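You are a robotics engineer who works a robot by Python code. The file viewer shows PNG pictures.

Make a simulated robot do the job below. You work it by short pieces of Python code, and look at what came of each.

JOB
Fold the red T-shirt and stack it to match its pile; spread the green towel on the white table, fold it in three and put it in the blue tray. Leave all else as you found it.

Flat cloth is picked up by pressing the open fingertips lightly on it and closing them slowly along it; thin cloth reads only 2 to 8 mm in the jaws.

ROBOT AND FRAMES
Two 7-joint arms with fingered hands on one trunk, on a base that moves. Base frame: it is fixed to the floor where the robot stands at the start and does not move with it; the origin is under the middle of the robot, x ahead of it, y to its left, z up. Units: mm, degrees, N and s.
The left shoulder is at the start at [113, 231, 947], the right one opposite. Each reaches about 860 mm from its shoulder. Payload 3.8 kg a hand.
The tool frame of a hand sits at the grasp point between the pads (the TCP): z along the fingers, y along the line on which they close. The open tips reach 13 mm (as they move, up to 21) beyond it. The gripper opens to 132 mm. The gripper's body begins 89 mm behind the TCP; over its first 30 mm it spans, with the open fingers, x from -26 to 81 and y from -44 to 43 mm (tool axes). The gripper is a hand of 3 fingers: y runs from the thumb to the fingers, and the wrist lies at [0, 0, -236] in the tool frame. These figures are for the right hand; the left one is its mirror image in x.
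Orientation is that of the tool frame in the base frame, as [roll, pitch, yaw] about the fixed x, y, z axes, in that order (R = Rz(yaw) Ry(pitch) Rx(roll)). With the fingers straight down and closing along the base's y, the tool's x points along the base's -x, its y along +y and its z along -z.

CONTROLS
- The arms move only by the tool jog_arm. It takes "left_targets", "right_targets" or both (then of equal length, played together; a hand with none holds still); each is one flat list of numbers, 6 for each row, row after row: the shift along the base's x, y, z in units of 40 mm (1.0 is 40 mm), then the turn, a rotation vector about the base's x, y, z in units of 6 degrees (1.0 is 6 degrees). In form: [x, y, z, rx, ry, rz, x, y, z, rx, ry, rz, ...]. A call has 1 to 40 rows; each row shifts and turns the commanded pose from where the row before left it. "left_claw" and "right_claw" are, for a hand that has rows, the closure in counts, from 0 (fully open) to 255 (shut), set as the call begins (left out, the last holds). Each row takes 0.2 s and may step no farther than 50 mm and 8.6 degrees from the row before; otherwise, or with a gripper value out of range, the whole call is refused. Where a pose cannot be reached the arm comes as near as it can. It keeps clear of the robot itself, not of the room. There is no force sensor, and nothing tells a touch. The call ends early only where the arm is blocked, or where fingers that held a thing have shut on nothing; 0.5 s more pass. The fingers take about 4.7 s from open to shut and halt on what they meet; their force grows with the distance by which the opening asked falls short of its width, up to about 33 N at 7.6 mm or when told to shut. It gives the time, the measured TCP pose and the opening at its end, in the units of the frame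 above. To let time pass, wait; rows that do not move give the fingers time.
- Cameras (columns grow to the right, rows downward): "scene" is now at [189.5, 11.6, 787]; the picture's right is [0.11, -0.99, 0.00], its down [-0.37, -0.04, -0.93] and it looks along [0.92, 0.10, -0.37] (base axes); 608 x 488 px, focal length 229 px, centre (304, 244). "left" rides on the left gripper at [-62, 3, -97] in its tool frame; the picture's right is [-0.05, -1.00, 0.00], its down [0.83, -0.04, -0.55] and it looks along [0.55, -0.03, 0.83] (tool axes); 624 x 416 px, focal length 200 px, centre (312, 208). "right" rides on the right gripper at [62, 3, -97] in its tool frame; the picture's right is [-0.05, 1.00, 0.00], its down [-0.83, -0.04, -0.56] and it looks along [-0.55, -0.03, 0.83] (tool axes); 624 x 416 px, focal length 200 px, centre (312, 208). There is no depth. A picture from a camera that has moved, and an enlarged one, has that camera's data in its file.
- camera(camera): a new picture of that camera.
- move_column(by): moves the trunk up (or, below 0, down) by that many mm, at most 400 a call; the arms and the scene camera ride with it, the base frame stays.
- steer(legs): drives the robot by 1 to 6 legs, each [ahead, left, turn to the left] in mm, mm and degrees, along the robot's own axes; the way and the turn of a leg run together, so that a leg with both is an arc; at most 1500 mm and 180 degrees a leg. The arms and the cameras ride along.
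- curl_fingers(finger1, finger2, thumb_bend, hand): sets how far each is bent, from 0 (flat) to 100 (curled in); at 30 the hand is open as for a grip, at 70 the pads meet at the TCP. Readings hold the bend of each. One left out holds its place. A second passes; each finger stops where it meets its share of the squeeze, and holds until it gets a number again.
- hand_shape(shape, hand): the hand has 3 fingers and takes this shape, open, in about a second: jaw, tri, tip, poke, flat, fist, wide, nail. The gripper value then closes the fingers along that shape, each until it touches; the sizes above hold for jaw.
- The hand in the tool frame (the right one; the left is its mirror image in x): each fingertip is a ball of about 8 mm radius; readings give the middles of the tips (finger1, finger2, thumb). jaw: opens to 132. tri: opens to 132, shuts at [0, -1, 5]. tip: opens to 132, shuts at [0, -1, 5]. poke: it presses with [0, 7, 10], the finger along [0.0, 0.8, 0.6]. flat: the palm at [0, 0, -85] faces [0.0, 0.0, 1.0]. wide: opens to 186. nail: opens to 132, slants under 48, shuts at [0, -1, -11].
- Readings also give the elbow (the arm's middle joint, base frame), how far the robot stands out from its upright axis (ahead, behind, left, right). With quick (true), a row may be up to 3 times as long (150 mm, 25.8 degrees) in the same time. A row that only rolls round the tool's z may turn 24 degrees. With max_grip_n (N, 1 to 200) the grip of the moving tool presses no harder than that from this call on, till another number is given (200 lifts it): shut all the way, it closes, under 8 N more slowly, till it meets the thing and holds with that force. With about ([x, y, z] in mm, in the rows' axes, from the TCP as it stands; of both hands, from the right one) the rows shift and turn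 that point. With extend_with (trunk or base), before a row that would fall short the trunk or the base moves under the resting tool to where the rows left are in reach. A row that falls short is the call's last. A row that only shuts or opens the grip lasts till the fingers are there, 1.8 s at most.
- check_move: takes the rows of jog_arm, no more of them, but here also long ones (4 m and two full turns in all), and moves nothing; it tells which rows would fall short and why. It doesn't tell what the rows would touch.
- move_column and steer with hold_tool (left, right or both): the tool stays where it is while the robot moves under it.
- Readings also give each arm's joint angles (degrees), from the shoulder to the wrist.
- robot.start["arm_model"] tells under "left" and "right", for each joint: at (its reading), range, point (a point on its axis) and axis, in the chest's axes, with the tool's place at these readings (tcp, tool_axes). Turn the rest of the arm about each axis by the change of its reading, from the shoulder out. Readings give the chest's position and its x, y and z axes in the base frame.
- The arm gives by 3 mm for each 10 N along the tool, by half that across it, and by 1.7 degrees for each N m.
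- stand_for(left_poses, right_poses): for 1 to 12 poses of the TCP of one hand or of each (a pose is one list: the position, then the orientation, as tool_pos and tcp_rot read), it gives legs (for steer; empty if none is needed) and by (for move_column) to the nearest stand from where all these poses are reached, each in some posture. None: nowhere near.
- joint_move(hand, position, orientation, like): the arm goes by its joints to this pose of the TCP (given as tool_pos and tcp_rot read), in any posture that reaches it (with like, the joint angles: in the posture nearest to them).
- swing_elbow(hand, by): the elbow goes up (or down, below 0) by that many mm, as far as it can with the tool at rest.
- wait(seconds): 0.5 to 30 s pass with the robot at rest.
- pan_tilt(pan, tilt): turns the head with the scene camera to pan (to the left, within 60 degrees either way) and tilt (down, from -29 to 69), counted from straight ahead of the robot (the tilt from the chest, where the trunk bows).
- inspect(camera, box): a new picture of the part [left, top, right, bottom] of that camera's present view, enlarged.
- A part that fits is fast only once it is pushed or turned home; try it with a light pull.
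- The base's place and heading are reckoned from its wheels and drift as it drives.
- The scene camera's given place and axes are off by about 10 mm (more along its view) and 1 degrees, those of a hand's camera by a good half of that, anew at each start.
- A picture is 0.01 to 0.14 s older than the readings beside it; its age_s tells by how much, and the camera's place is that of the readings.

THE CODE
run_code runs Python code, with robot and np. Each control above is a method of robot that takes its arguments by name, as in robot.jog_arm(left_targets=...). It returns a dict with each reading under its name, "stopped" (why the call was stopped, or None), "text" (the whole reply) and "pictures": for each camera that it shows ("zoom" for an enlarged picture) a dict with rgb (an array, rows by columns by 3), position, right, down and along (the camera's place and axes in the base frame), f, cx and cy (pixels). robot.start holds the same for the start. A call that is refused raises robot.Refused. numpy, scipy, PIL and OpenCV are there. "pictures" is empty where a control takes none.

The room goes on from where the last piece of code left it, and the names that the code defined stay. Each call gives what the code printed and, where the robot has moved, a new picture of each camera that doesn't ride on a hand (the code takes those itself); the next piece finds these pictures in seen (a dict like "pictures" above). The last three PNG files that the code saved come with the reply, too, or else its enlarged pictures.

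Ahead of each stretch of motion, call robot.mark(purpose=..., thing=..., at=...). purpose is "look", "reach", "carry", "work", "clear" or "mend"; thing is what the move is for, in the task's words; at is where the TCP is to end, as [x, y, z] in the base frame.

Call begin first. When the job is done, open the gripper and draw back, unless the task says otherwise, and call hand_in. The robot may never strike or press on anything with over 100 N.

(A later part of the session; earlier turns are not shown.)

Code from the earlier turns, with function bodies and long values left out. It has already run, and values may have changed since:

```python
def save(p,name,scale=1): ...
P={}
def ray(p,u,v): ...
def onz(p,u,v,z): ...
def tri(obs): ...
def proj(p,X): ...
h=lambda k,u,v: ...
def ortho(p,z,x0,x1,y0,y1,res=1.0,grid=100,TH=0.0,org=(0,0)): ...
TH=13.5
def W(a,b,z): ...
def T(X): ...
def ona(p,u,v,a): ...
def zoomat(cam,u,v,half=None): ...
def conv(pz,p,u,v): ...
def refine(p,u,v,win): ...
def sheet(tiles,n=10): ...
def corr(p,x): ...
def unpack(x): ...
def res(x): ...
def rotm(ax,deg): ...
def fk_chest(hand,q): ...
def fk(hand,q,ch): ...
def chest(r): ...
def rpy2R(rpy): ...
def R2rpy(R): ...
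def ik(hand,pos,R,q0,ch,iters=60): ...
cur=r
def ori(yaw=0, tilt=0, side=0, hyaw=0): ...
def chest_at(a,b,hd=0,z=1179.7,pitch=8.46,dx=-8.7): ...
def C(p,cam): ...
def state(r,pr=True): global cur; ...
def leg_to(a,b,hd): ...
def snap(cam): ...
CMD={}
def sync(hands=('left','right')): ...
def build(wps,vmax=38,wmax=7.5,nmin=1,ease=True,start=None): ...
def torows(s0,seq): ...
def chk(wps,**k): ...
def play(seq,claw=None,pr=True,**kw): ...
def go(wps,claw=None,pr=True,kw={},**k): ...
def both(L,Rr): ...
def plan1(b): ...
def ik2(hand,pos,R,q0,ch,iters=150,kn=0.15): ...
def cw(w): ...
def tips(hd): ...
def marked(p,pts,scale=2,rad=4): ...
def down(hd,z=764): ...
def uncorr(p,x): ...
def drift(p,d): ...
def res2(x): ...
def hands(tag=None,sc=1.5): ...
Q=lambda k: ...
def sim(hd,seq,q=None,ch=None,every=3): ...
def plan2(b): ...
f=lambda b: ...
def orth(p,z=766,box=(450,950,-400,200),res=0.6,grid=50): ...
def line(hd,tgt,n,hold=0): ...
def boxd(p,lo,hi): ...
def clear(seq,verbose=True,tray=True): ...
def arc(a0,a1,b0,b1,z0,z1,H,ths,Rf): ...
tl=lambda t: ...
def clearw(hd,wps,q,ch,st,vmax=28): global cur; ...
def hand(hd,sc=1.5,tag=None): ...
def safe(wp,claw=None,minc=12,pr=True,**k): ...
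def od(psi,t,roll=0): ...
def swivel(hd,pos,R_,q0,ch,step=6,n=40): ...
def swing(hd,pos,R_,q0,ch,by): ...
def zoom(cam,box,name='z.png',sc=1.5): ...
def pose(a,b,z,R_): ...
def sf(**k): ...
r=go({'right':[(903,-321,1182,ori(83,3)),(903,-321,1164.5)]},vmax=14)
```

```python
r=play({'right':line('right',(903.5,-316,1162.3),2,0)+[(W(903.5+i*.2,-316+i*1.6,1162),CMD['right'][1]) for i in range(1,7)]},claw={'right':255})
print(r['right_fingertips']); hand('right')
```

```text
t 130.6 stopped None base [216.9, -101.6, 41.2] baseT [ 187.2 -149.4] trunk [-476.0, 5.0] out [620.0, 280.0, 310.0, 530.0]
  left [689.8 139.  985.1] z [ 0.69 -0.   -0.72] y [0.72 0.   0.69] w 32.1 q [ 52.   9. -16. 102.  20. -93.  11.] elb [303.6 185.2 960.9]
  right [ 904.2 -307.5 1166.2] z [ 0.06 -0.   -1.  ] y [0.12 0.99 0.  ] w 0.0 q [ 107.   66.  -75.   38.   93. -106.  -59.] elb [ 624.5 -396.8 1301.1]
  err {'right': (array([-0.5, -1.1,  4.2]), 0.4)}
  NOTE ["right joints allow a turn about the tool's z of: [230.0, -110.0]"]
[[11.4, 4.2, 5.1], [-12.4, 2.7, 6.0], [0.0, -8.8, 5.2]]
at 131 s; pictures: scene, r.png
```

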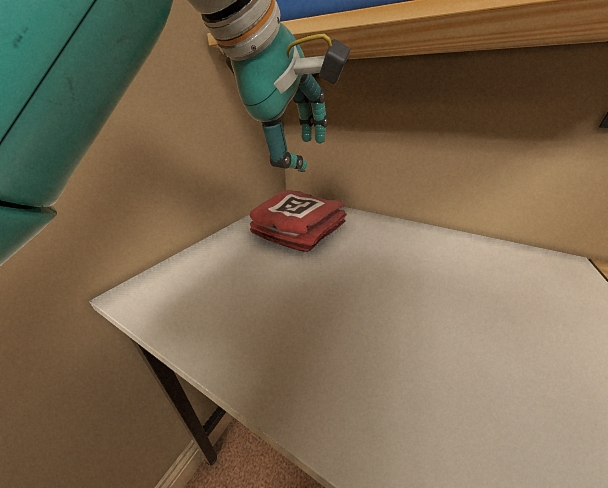

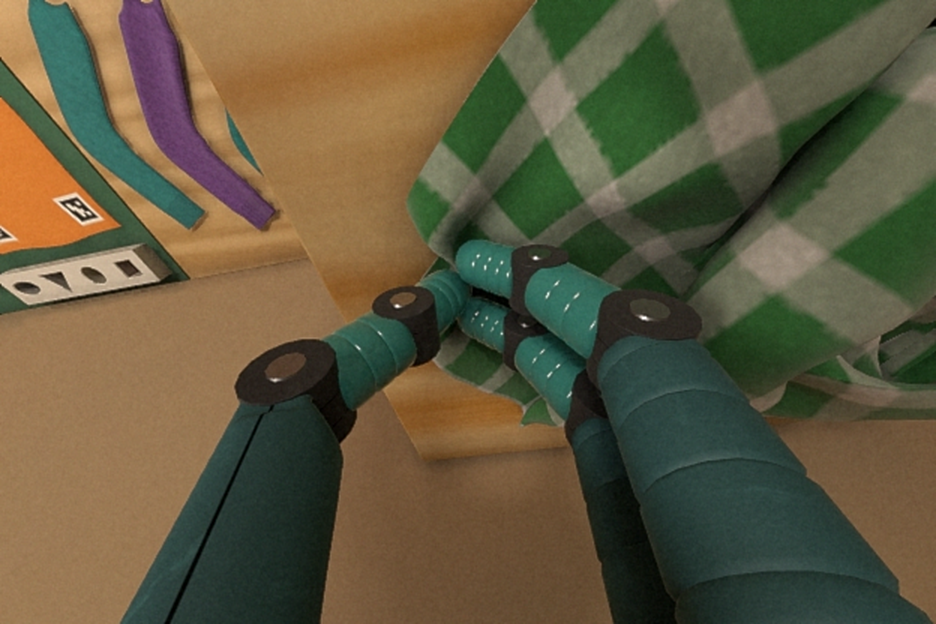

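```python
robot.mark(purpose="carry",thing="green towel",at=W(620,-250,1380).tolist())
r=safe({'right':[(895,-305,1215,ori(80,8)),(845,-290,1310,ori(62,26))]},vmax=24)
hand('right',tag='20')
```

```text
right ikerr 0.1 {'shelf': (40, 0, 'finger'), 'lwall': (636, 8, 'finger'), 'bwall': (88, 0, 'box'), 'table': (434, 0, 'finger')} end q [ 120.   80.  -71.   74.   87. -106.  -17.] elb [ 577.3 -471.5 1350. ]
9 rows: every row is in reach
right fingertips at the last pose, as now bent (base frame): [[882.0, -78.0, 1302.0], [903.0, -85.0, 1309.0], [890.0, -92.0, 1304.0]]
t 133.0 stopped None base [216.9, -101.6, 41.2] baseT [ 187.2 -149.4] trunk [-476.0, 5.0] out [620.0, 280.0, 310.0, 540.0]
  left [690.3 139.5 986.2] z [ 0.69  0.   -0.72] y [0.72 0.   0.69] w 32.1 q [ 52.   9. -16. 102.  20. -92.  11.] elb [303.6 185.1 961.9]
  right [ 845.  -290.  1310.6] z [ 0.44  0.   -0.9 ] y [0.42 0.88 0.21] w 0.0 q [ 122.   81.  -74.   74.   88. -105.  -17.] elb [ 575.4 -473.5 1354. ]
  err {'right': (array([-0. ,  0. ,  0.6]), 0.2)}
  NOTE ["right joints allow a turn about the tool's z of: [190.0, -150.0]"]
at 133 s; pictures: scene, r.png
```

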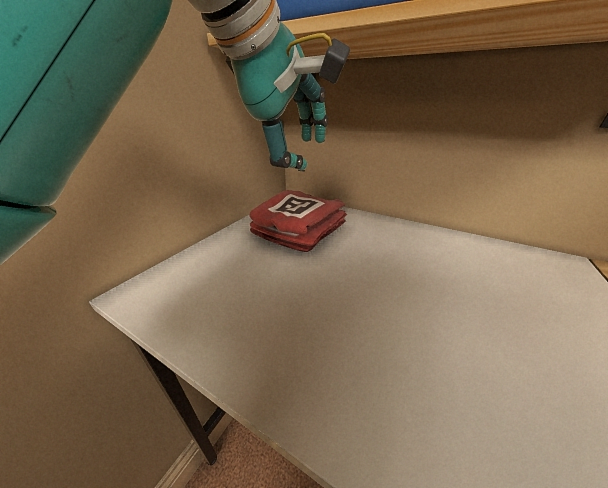

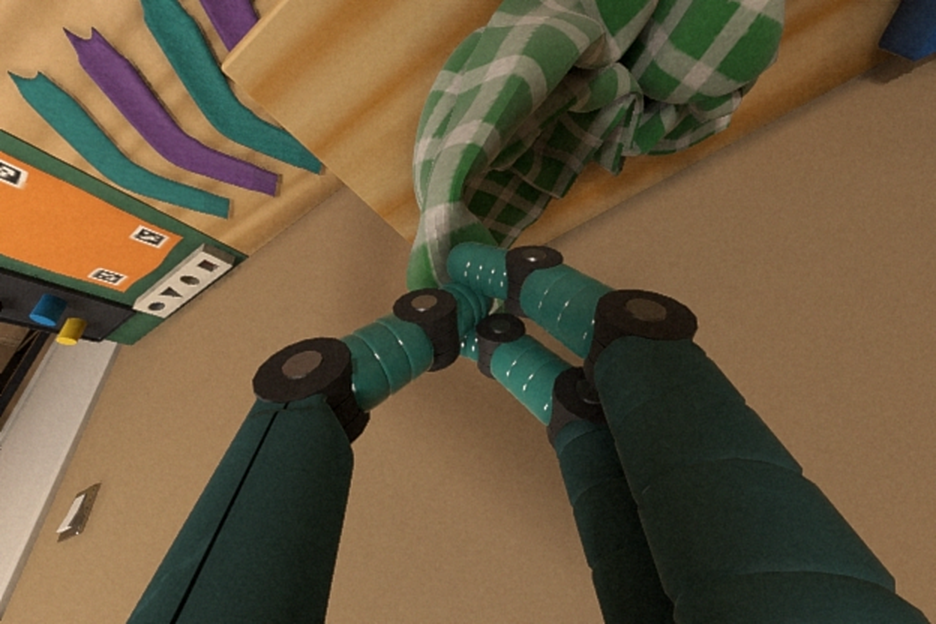

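```python
print(cur['right_fingertips'],cur['right_bend'])
r=safe({'right':[(790,-265,1400,ori(45,42)),(730,-235,1450,ori(28,54)),(680,-210,1440,ori(15,58))]},vmax=22)
hand('right',tag='21'); hand('left',tag='21'); print(cur['right_fingertips'])
```

```text
[[11.8, 1.6, 3.0], [-12.2, -7.2, 2.4], [0.0, -0.7, 2.4]] [73.0, 76.0, 70.0]
right ikerr 0.2 {'shelf': (179, 0, 'finger'), 'lwall': (535, 13, 'cam'), 'bwall': (177, 0, 'finger'), 'table': (530, 0, 'fore0.0')} end q [ 149.   79.  -80.  108.   84. -112.   61.] elb [ 518.2 -472.3 1426.3]
14 rows: every row is in reach
right fingertips at the last pose, as now bent (base frame): [[707.0, -35.0, 1434.0], [713.0, -58.0, 1436.0], [711.0, -44.0, 1445.0]]
t 138.4 stopped None base [216.9, -101.6, 41.2] baseT [ 187.2 -149.4] trunk [-476.0, 5.0] out [620.0, 280.0, 310.0, 510.0]
  left [690.5 139.4 985.6] z [ 0.69  0.   -0.72] y [0.72 0.   0.69] w 32.1 q [ 52.   9. -16. 102.  20. -93.  11.] elb [303.5 185.2 961. ]
  right [ 680.6 -210.3 1439.8] z [ 0.85  0.   -0.53] y [0.51 0.26 0.82] w 0.0 q [ 148.   78.  -78.  108.   83. -112.   60.] elb [ 521.5 -470.7 1425. ]
  err {'right': (array([ 0.6, -0.3, -0.2]), 0.2)}
  NOTE ["right joints allow a turn about the tool's z of: [110.0, -230.0]"]
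[[12.4, -7.2, 0.2], [-12.2, -10.2, -0.4], [-0.6, 2.1, -3.6]]
at 138 s; pictures: scene, r.png, l.png
```

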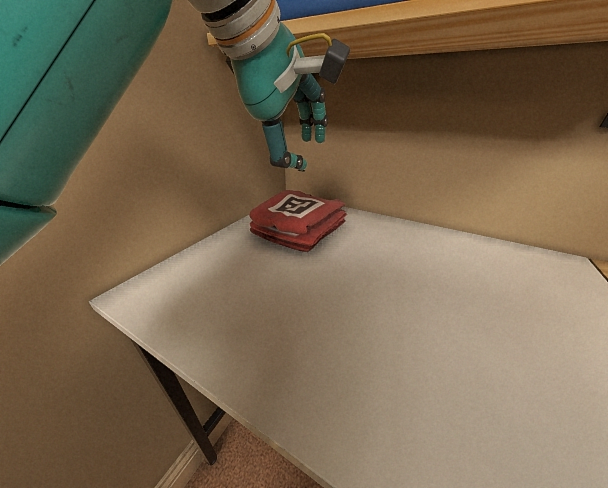

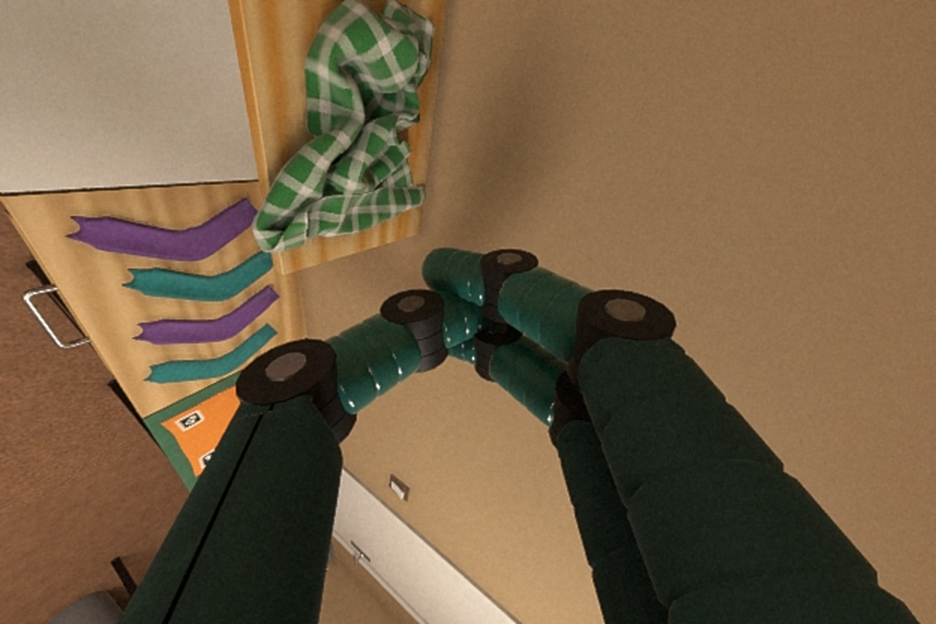

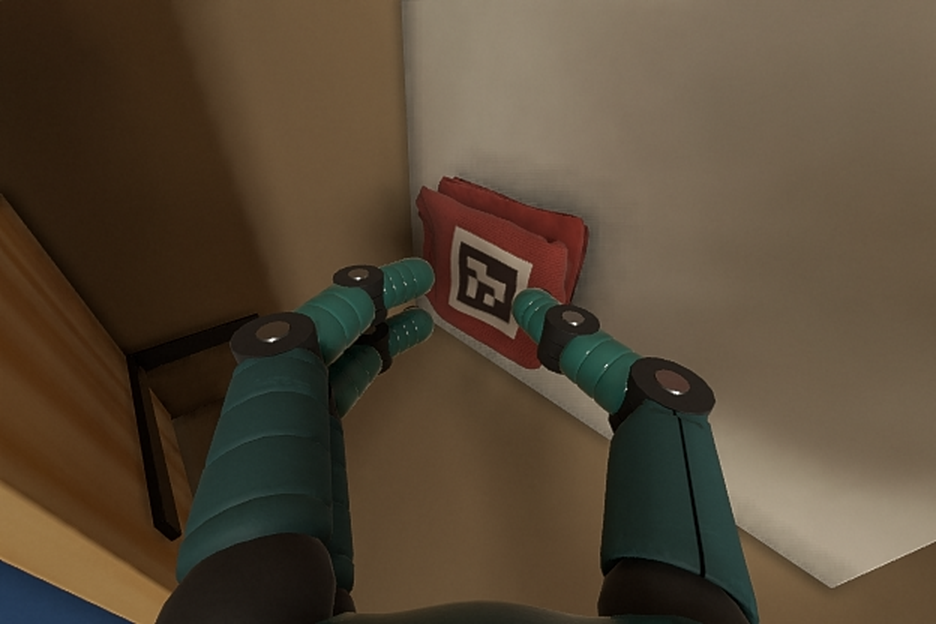

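```python
zr=zoom('right',[150,0,310,185],'z.png',2); P['z21']=zr
ortho(zr,1156,740,1060,-420,20,res=0.45,grid=50,TH=TH).save('o1.png')
```

```text
at 138 s; pictures: z.png, o1.png
```

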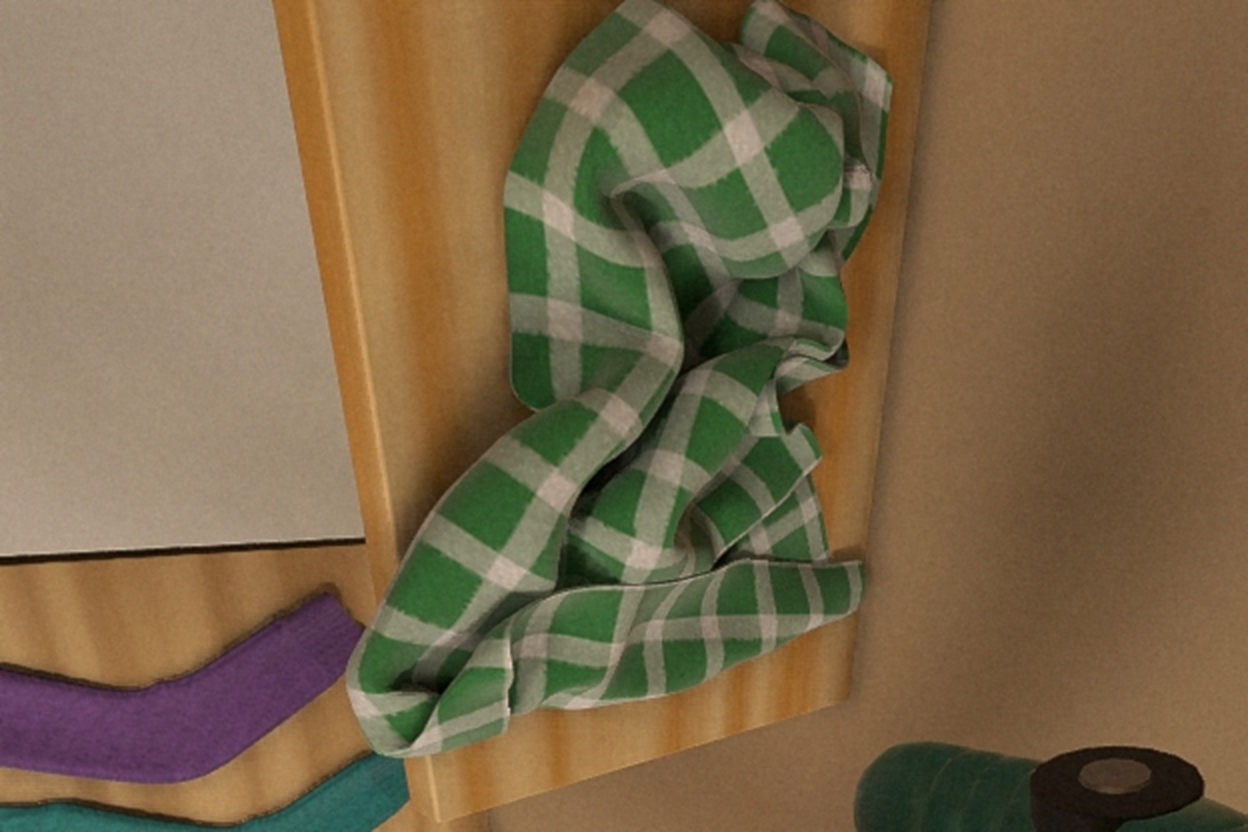

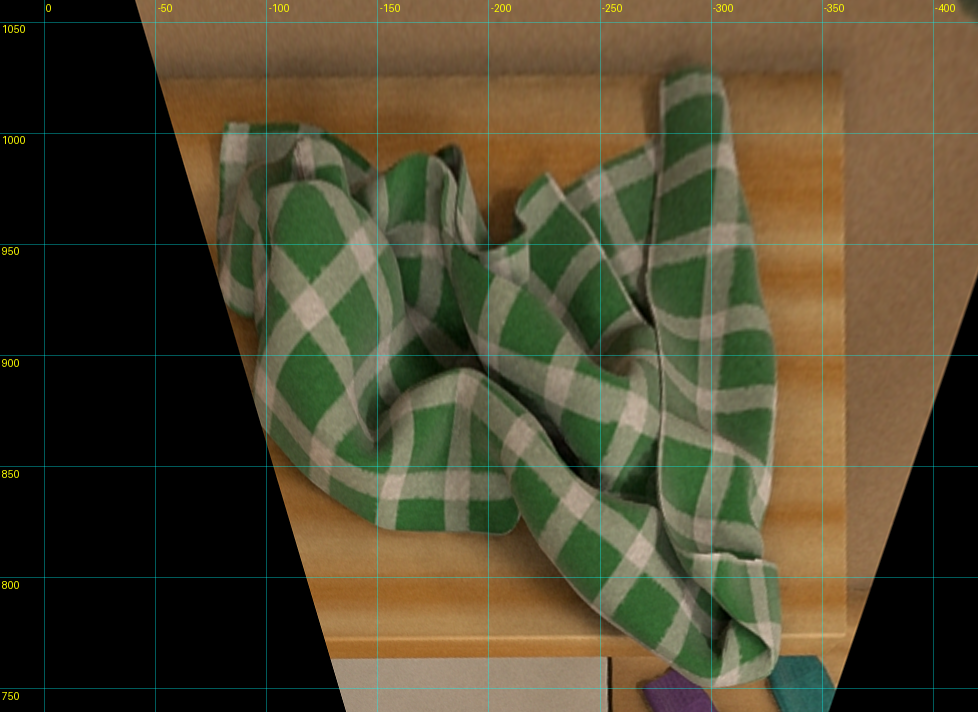

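```python
robot.mark(purpose="mend",thing="green towel",at=W(795,-308,1168).tolist())
r=safe({'right':[(725,-270,1340,ori(50,38)),(778,-308,1240,ori(88,12))]},claw={'right':cw(62)})
if r:
    print(r['right_fingertips'])
    p=hand('right',2,'22'); ortho(p,1162,720,960,-400,-180,res=0.3,grid=25,TH=TH).save('o1.png')
```

```text
right ikerr 0.2 {'shelf': (111, 13, 'finger'), 'lwall': (541, 0, 'cam'), 'bwall': (233, 13, 'box'), 'table': (503, 13, 'finger')} end q [ 113.   89.  -71.   87.  101. -110.  -35.] elb [ 565.4 -513.6 1327.9]
14 rows: every row is in reach
right fingertips at the last pose, as now bent (base frame): [[819.0, -127.0, 1237.0], [842.0, -125.0, 1243.0], [828.0, -116.0, 1244.0]]
t 141.7 stopped None base [216.9, -101.6, 41.2] baseT [ 187.2 -149.4] trunk [-476.0, 5.0] out [620.0, 280.0, 310.0, 570.0]
  left [690.6 139.4 985.9] z [ 0.69  0.   -0.72] y [0.72 0.   0.69] w 32.1 q [ 52.   9. -16. 102.  20. -93.  11.] elb [304.8 184.9 961.1]
  right [ 778.4 -307.5 1239.4] z [ 0.21  0.   -0.98] y [0.03 1.   0.01] w 62.4 q [ 125.   89.  -86.   87.  105. -105.  -36.] elb [ 554.  -515.6 1345.9]
  err {'right': (array([ 0.4,  0.5, -0.6]), 0.2)}
  NOTE ["right joints allow a turn about the tool's z of: [210.0, -130.0]"]
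[[12.1, 38.6, 4.4], [-11.8, 39.4, 5.4], [0.0, -41.1, 3.7]]
at 142 s; pictures: scene, r.png, o1.png
```

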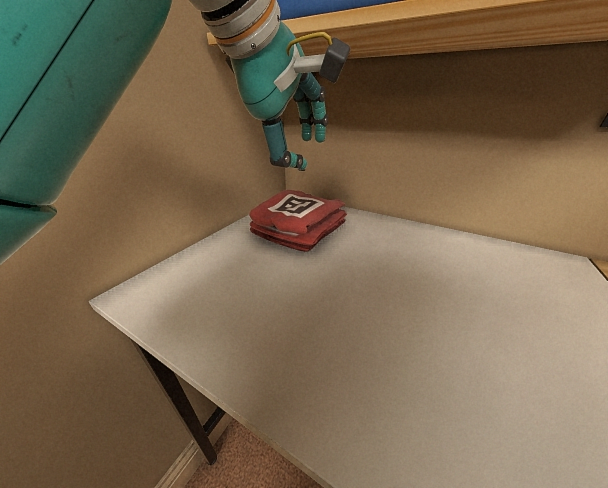

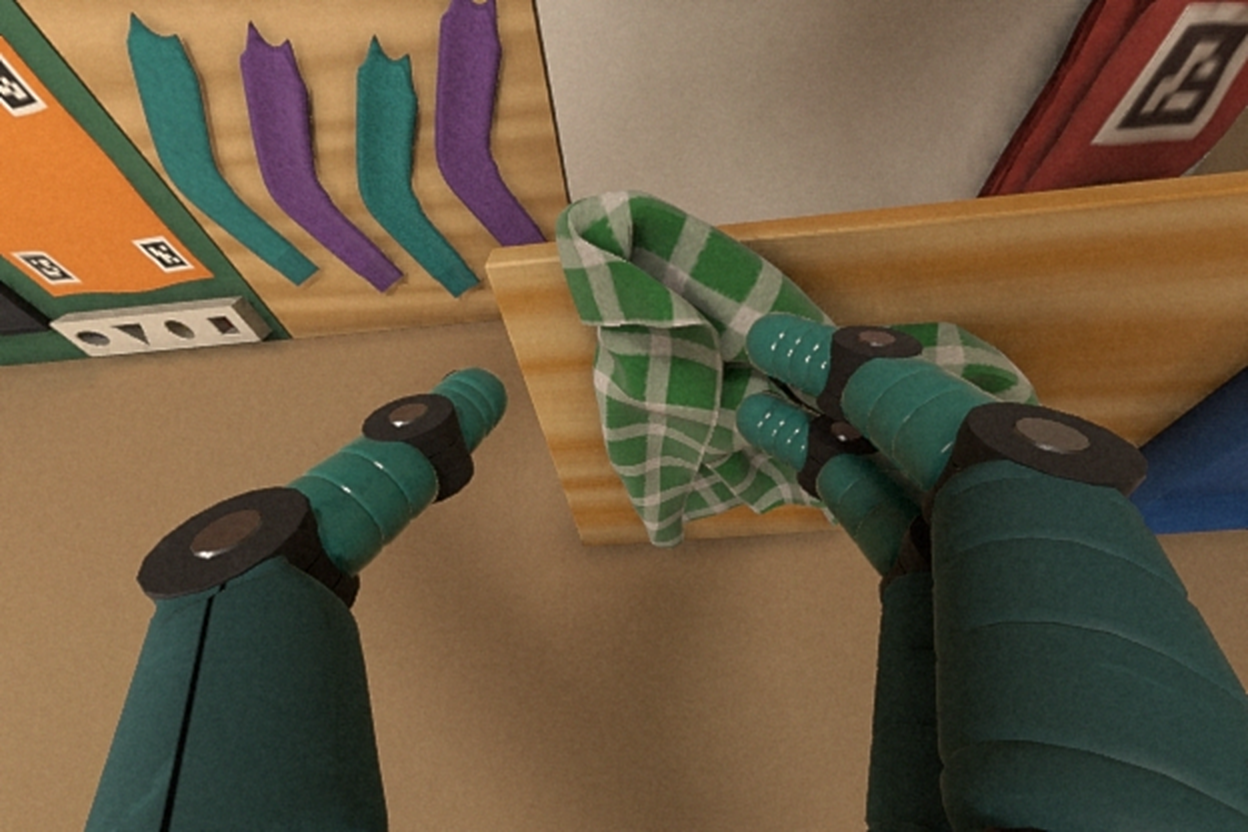

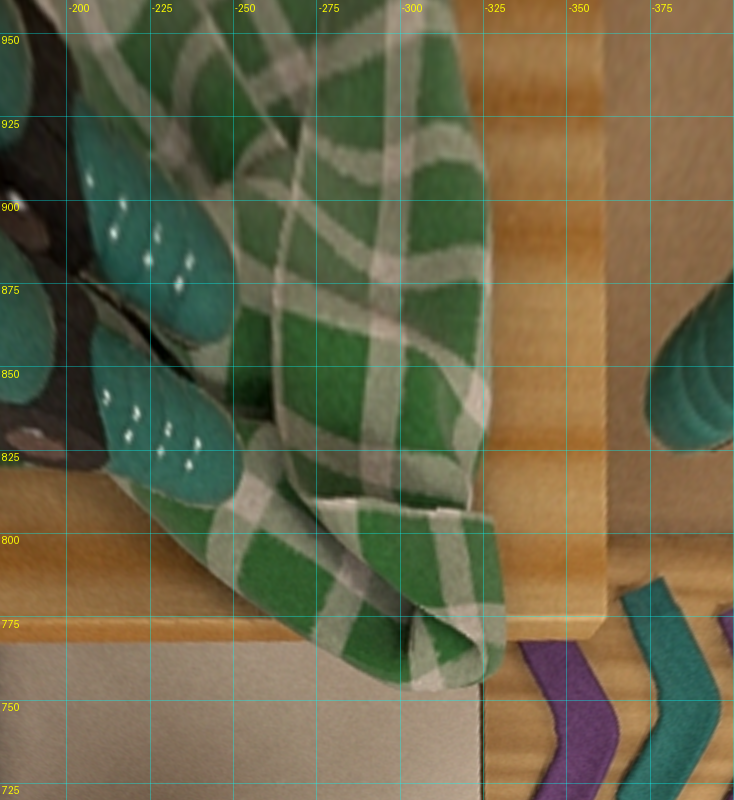

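```python
r=go({'right':[(795,-306,1195,ori(90,4)),(797,-306,1164.5,ori(90,2))]},claw={'right':cw(52)},vmax=18)
r=play({'right':line('right',(797,-304,1163),10,2)},claw={'right':255},max_grip_n=14)
print(r['right_fingertips'],r['right_bend']); hand('right')
```

```text
t 143.7 stopped None base [216.9, -101.6, 41.2] baseT [ 187.2 -149.4] trunk [-476.0, 5.0] out [620.0, 280.0, 310.0, 560.0]
  left [690.2 139.4 985.7] z [ 0.69  0.   -0.72] y [0.72 0.   0.69] w 32.1 q [ 52.   9. -16. 102.  20. -93.  11.] elb [304.8 184.9 961.1]
  right [ 797.9 -305.3 1165.9] z [ 0.04  0.01 -1.  ] y [-0.    1.    0.01] w 52.2 q [ 117.   86.  -91.   81.  110. -100.  -43.] elb [ 573.  -500.7 1329. ]
  err {'right': (array([0.9, 0.7, 1.4]), 0.4)}
  NOTE ["right joints allow a turn about the tool's z of: [220.0, -130.0]"]
t 149.0 stopped None base [216.9, -101.7, 41.2] baseT [ 187.2 -149.5] trunk [-476.0, 5.0] out [620.0, 280.0, 310.0, 560.0]
  left [690.1 139.4 985.9] z [ 0.69  0.   -0.72] y [0.72 0.   0.69] w 32.1 q [ 52.   9. -16. 102.  20. -93.  11.] elb [304.8 184.9 961.1]
  right [ 797.6 -303.6 1165.9] z [ 0.04  0.   -1.  ] y [-0.  1.  0.] w 0.0 q [ 117.   86.  -91.   81.  110. -101.  -43.] elb [ 574.4 -499.  1329. ]
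  err {'right': (array([0.6, 0.4, 2.9]), 0.2)}
  NOTE ["right joints allow a turn about the tool's z of: [220.0, -130.0]"]
[[11.6, 10.2, 5.1], [-11.9, 7.9, 6.4], [0.6, -8.1, 3.9]] [69.0, 70.0, 70.0]
at 149 s; pictures: scene, r.png
```

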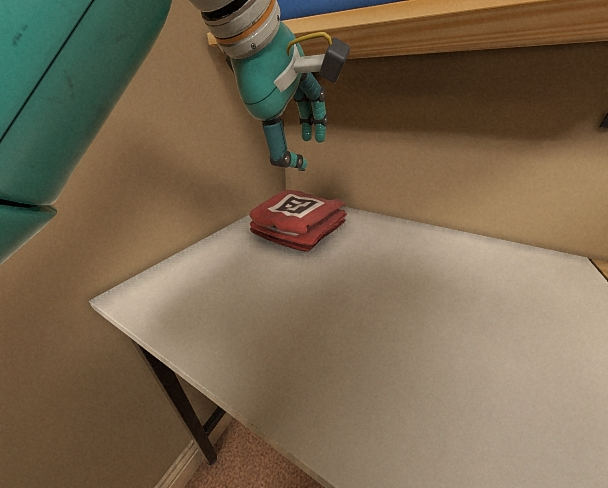

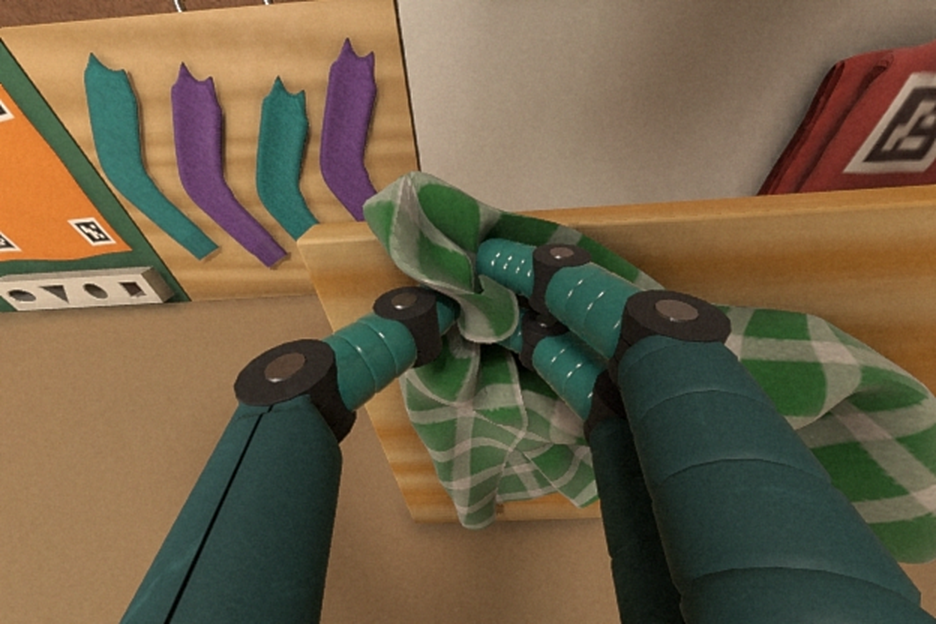

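```python
robot.mark(purpose="carry",thing="green towel",at=W(650,-200,1400).tolist())
r=safe({'right':[(797,-298,1220,ori(84,9)),(790,-265,1330,ori(58,30)),(775,-235,1410,ori(38,45))]},vmax=24)
print(cur['right_fingertips']); hand('right',tag='23')
```

```text
right ikerr 0.1 {'shelf': (41, 0, 'finger'), 'lwall': (571, 12, 'cam'), 'bwall': (193, 0, 'box'), 'table': (435, 0, 'finger')} end q [ 143.   79.  -85.   90.   86. -104.   22.] elb [ 536.4 -471.4 1408.1]
13 rows: every row is in reach
right fingertips at the last pose, as now bent (base frame): [[810.0, -31.0, 1406.0], [824.0, -48.0, 1415.0], [809.0, -52.0, 1402.0]]
t 152.1 stopped None base [216.9, -101.7, 41.2] baseT [ 187.2 -149.5] trunk [-476.0, 5.0] out [620.0, 280.0, 310.0, 520.0]
  left [690.6 139.3 985.6] z [ 0.69  0.   -0.72] y [0.72 0.   0.69] w 32.1 q [ 52.   9. -16. 102.  20. -93.  11.] elb [303.5 185.2 960.9]
  right [ 776.5 -234.4 1409.4] z [ 0.71  0.   -0.71] y [0.56 0.62 0.56] w 0.0 q [ 142.   79.  -84.   90.   85. -104.   22.] elb [ 539.  -470.8 1406.1]
  err {'right': (array([ 1.5,  0.6, -0.6]), 0.2)}
  NOTE ["right joints allow a turn about the tool's z of: [150.0, -190.0]"]
[[11.6, 10.2, 5.1], [-11.9, 7.9, 6.4], [0.5, -6.3, 4.0]]
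at 152 s; pictures: scene, r.png
```

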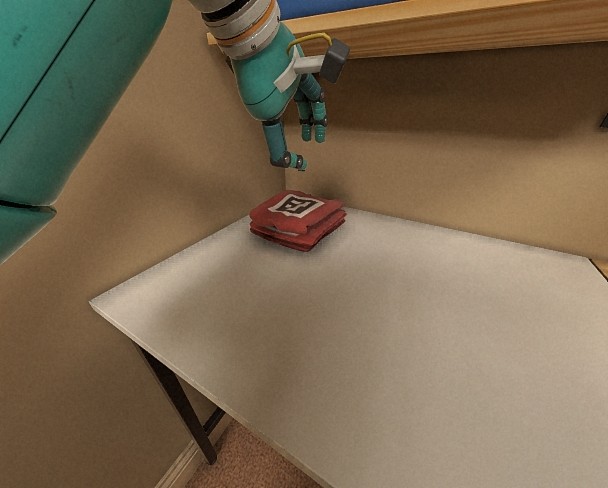

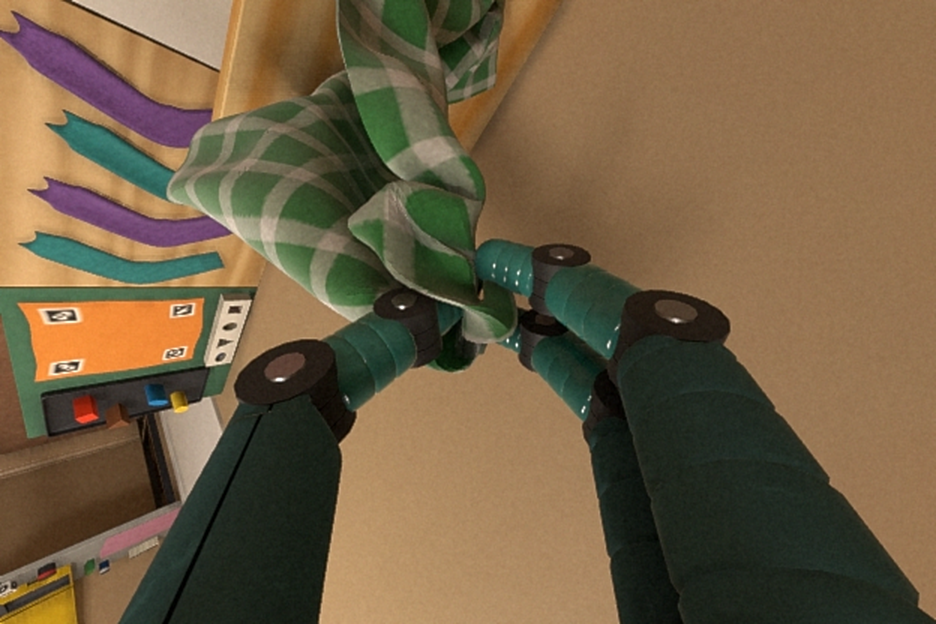

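```python
r=safe({'right':[(735,-205,1470,ori(24,54)),(670,-190,1475,ori(12,60)),(650,-185,1420,ori(5,56))]},vmax=20)
if r:
    print(cur['right_fingertips'])
    r=state(robot.steer(legs=[leg_to(150,-150,0)],hold_tool='both')); sync()
    state(robot.pan_tilt(pan=0,tilt=15),False)
    hand('right',tag='24'); hand('left',tag='24'); P['s24']=snap('scene'); save(P['s24'],'s.png',2)
```

```text
right ikerr 0.1 {'shelf': (265, 0, 'finger'), 'lwall': (509, 12, 'cam'), 'bwall': (254, 0, 'finger'), 'table': (582, 0, 'fore0.0')} end q [ 156.   75.  -87.  111.   90. -110.   79.] elb [ 504.5 -460.  1445.8]
13 rows: every row is in reach
right fingertips at the last pose, as now bent (base frame): [[682.0, -13.0, 1424.0], [689.0, -36.0, 1424.0], [676.0, -28.0, 1412.0]]
t 155.5 stopped None base [216.9, -101.6, 41.2] baseT [ 187.2 -149.4] trunk [-476.0, 5.0] out [620.0, 280.0, 310.0, 490.0]
  left [690.5 139.5 985.8] z [ 0.69  0.   -0.72] y [0.72 0.   0.69] w 32.1 q [ 52.   9. -16. 102.  20. -93.  11.] elb [305.  186.  961.1]
  right [ 651.  -185.1 1419.5] z [ 0.83 -0.01 -0.56] y [0.55 0.09 0.83] w 0.0 q [ 149.   74.  -78.  111.   88. -114.   79.] elb [ 521.3 -451.  1434.9]
  err {'right': (array([ 1. , -0.1, -0.5]), 0.4)}
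  NOTE ["right joints allow a turn about the tool's z of: [90.0, -250.0]"]
[[11.6, 10.2, 5.1], [-11.9, 7.9, 6.4], [0.5, -6.3, 4.0]]
t 159.9 stopped None base [179.6, -108.9, 13.4] baseT [ 149.2 -147.8] trunk [-477.0, 4.0] out [580.0, 280.0, 420.0, 370.0]
  left [691.  136.2 985.6] z [ 0.69 -0.01 -0.72] y [ 0.72 -0.    0.69] w 32.1 q [  35.   25.    5.  119.   20. -101.   16.] elb [340.9 207.1 933. ]
  right [ 649.2 -187.3 1419.4] z [ 0.83 -0.01 -0.56] y [0.56 0.09 0.83] w 0.0 q [142.  50. -76.  89.  83. -91.  65.] elb [ 379.1 -455.2 1447. ]
at 161 s; pictures: scene, r.png, l.png, s.png
```

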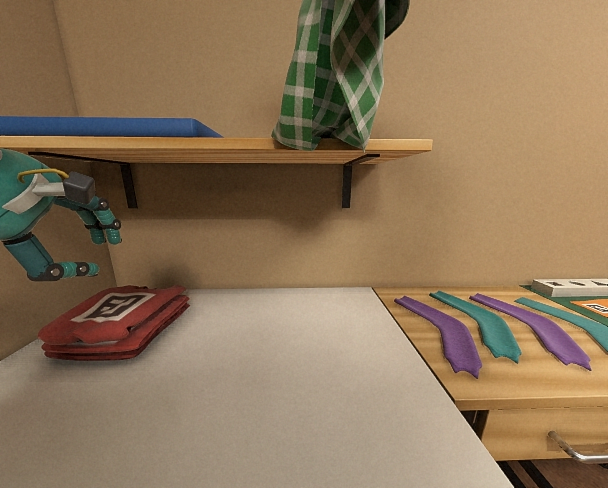

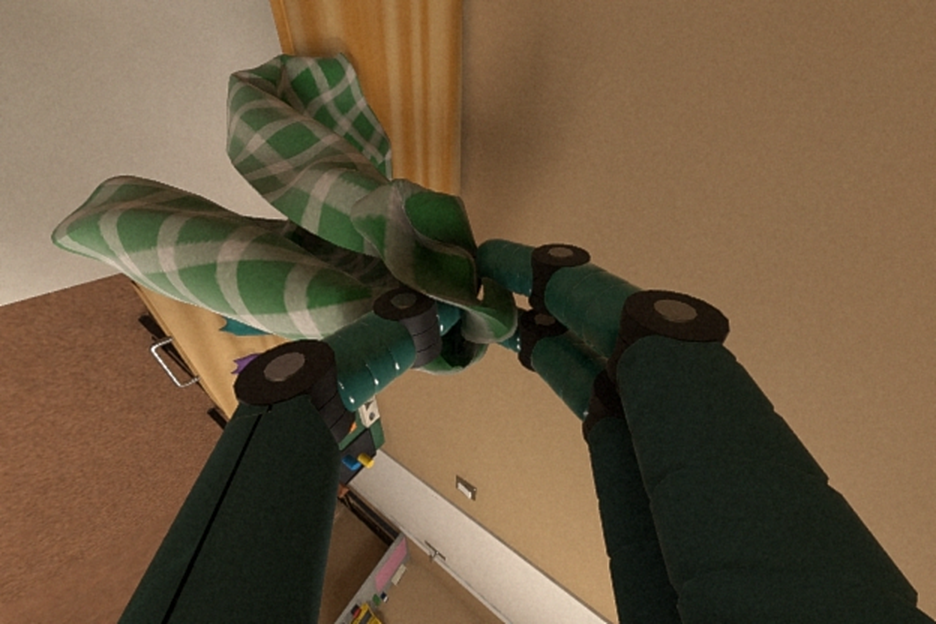

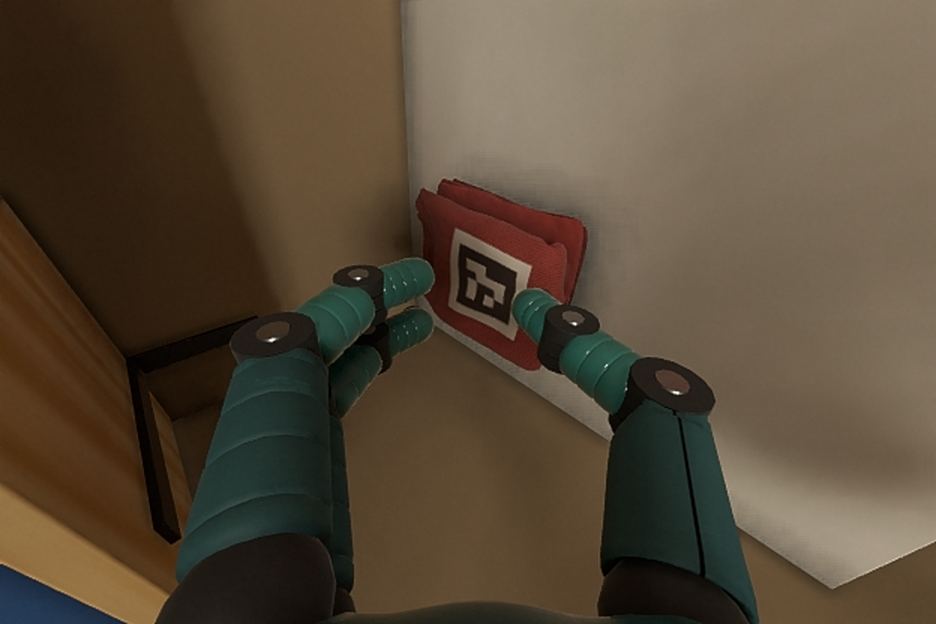

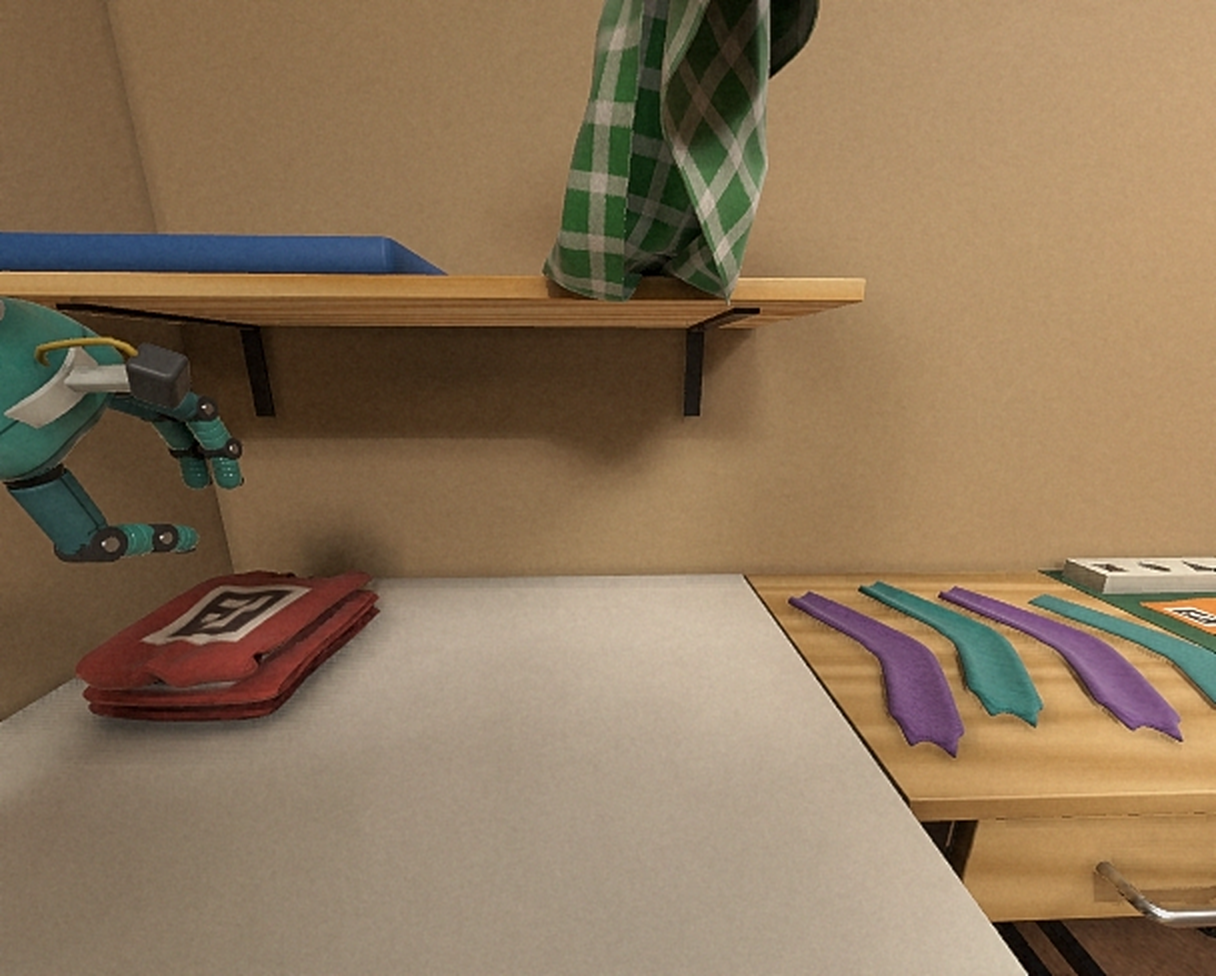

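```python
r=safe({'right':[(600,-190,1370,ori(3,50)),(590,-195,1310,ori(0,44)),(620,-200,1285,ori(0,42))]},vmax=20)
if r:
    print(cur['right_fingertips'])
    hand('right',tag='25'); hand('left',tag='25'); P['s25']=snap('scene'); save(P['s25'],'s.png',2)
```

```text
right ikerr 0.3 {'shelf': (234, 10, 'finger'), 'lwall': (511, 1, 'cam'), 'bwall': (389, 0, 'finger'), 'table': (514, 10, 'finger')} end q [133.  54. -77. 105.  89. -90.  81.] elb [ 401.9 -488.8 1410.3]
11 rows: every row is in reach
right fingertips at the last pose, as now bent (base frame): [[658.0, -36.0, 1288.0], [663.0, -59.0, 1285.0], [648.0, -50.0, 1277.0]]
t 163.9 stopped None base [179.7, -108.9, 13.4] baseT [ 149.3 -147.8] trunk [-477.0, 4.0] out [580.0, 280.0, 420.0, 390.0]
  left [691.  136.3 985.8] z [ 0.69 -0.01 -0.72] y [ 0.72 -0.    0.69] w 32.1 q [  35.   25.    5.  119.   20. -101.   16.] elb [340.9 207.1 933. ]
  right [ 620.3 -199.8 1284.4] z [ 0.67 -0.   -0.74] y [ 0.74 -0.    0.67] w 0.0 q [132.  54. -76. 105.  89. -90.  81.] elb [ 404.2 -487.8 1407.9]
  err {'right': (array([ 0.3,  0.2, -0.6]), 0.1)}
  NOTE ["right joints allow a turn about the tool's z of: [90.0, -250.0]"]
[[11.6, 10.2, 5.1], [-11.9, 7.9, 6.4], [0.5, -6.3, 4.0]]
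at 165 s; pictures: scene, r.png, l.png, s.png
```

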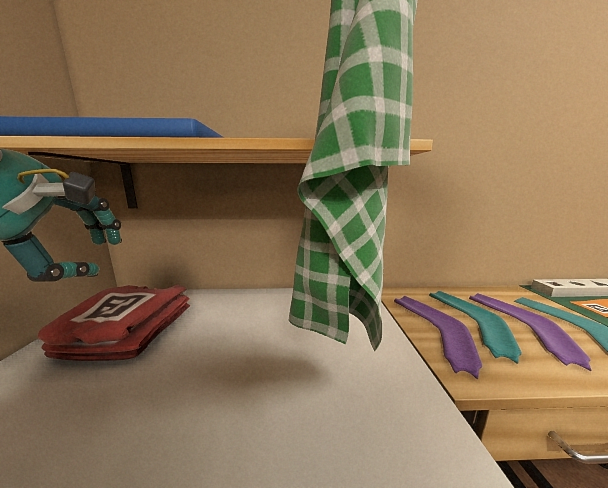

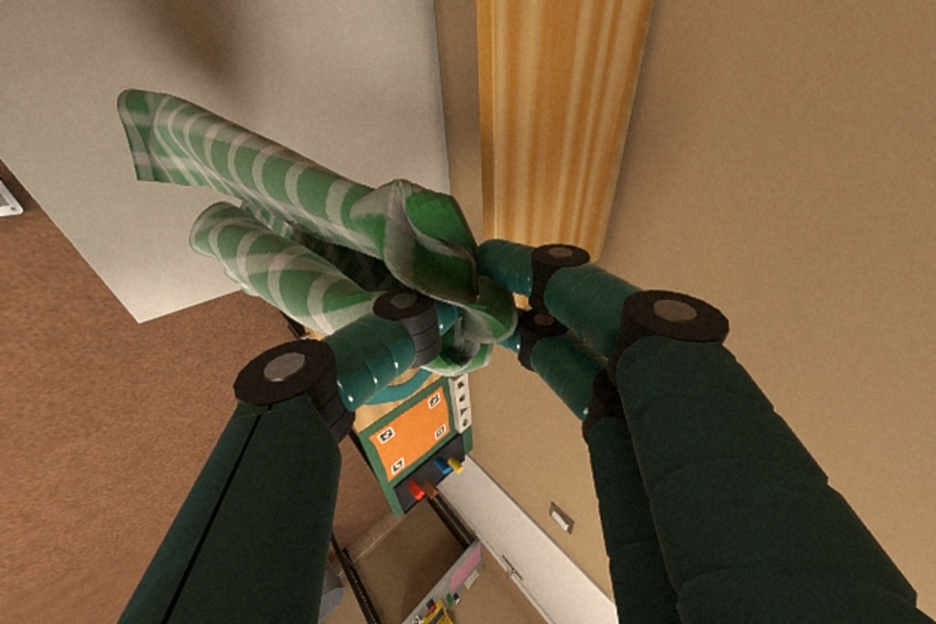

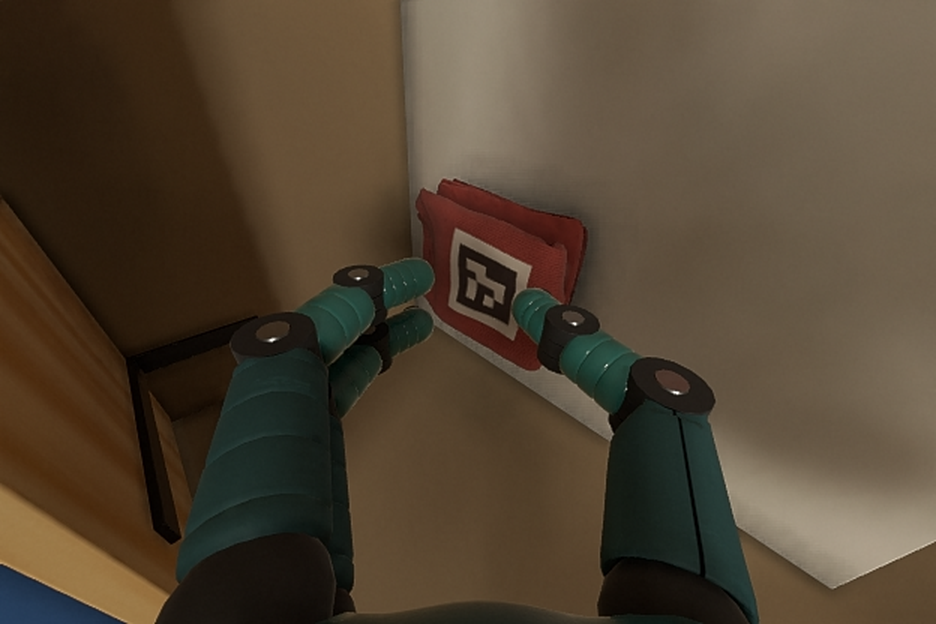

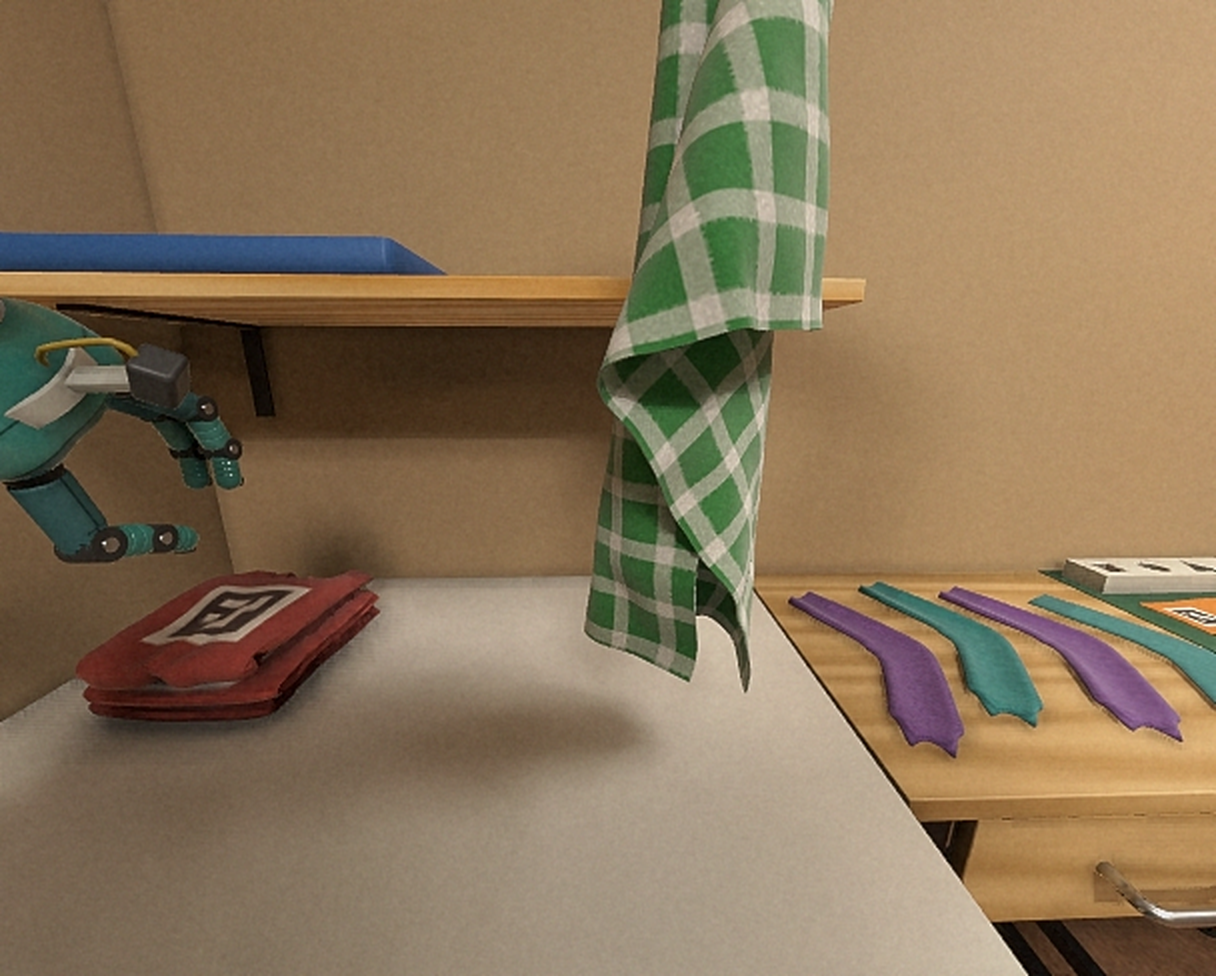

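```python
s=P['s25'];pr=P['r25']
for nm,a_,b_ in [('C4',(691,681),(137,181)),('C4 lobe left',(585,633),(120,100)),('C2 lobe left',(600,382),(193,238))]:
    x,e_=tri([(s,a_[0]/2,a_[1]/2),(pr,b_[0]/1.5,b_[1]/1.5)]); print(nm,T(x),e_)
for a in (520,550,580,610): 
    x=ona(s,411,164.5,a); print('C2?',T(x),proj(pr,x)*1.5, 'C3?',T(ona(s,373,346,a+40)))
zr=zoom('right',[60,40,330,260],'z.png',2)
zs=zoom('scene',[250,0,450,200],'z2.png',2)
```

```text
C4 [ 535.8 -181.3  954. ] [1.1, 1.1]
C4 lobe left [ 554.8 -131.1  965.6] [6.8, 6.8]
C2 lobe left [ 553.8 -174.7 1081.9] [30.6, 30.6]
C2? [ 520.  -213.1 1092.2] [133.31 268.78] C3? [ 560.  -215.5  928.5]
C2? [ 550.  -227.4 1094.6] [206.47 273.98] C3? [ 590.  -227.1  904.2]
C2? [ 580.  -241.7 1096.9] [265.08 278.15] C3? [ 620.  -238.7  879.8]
C2? [ 610.  -256.  1099.3] [313.09 281.57] C3? [ 650.  -250.3  855.5]
at 169 s; pictures: z.png, z2.png
```

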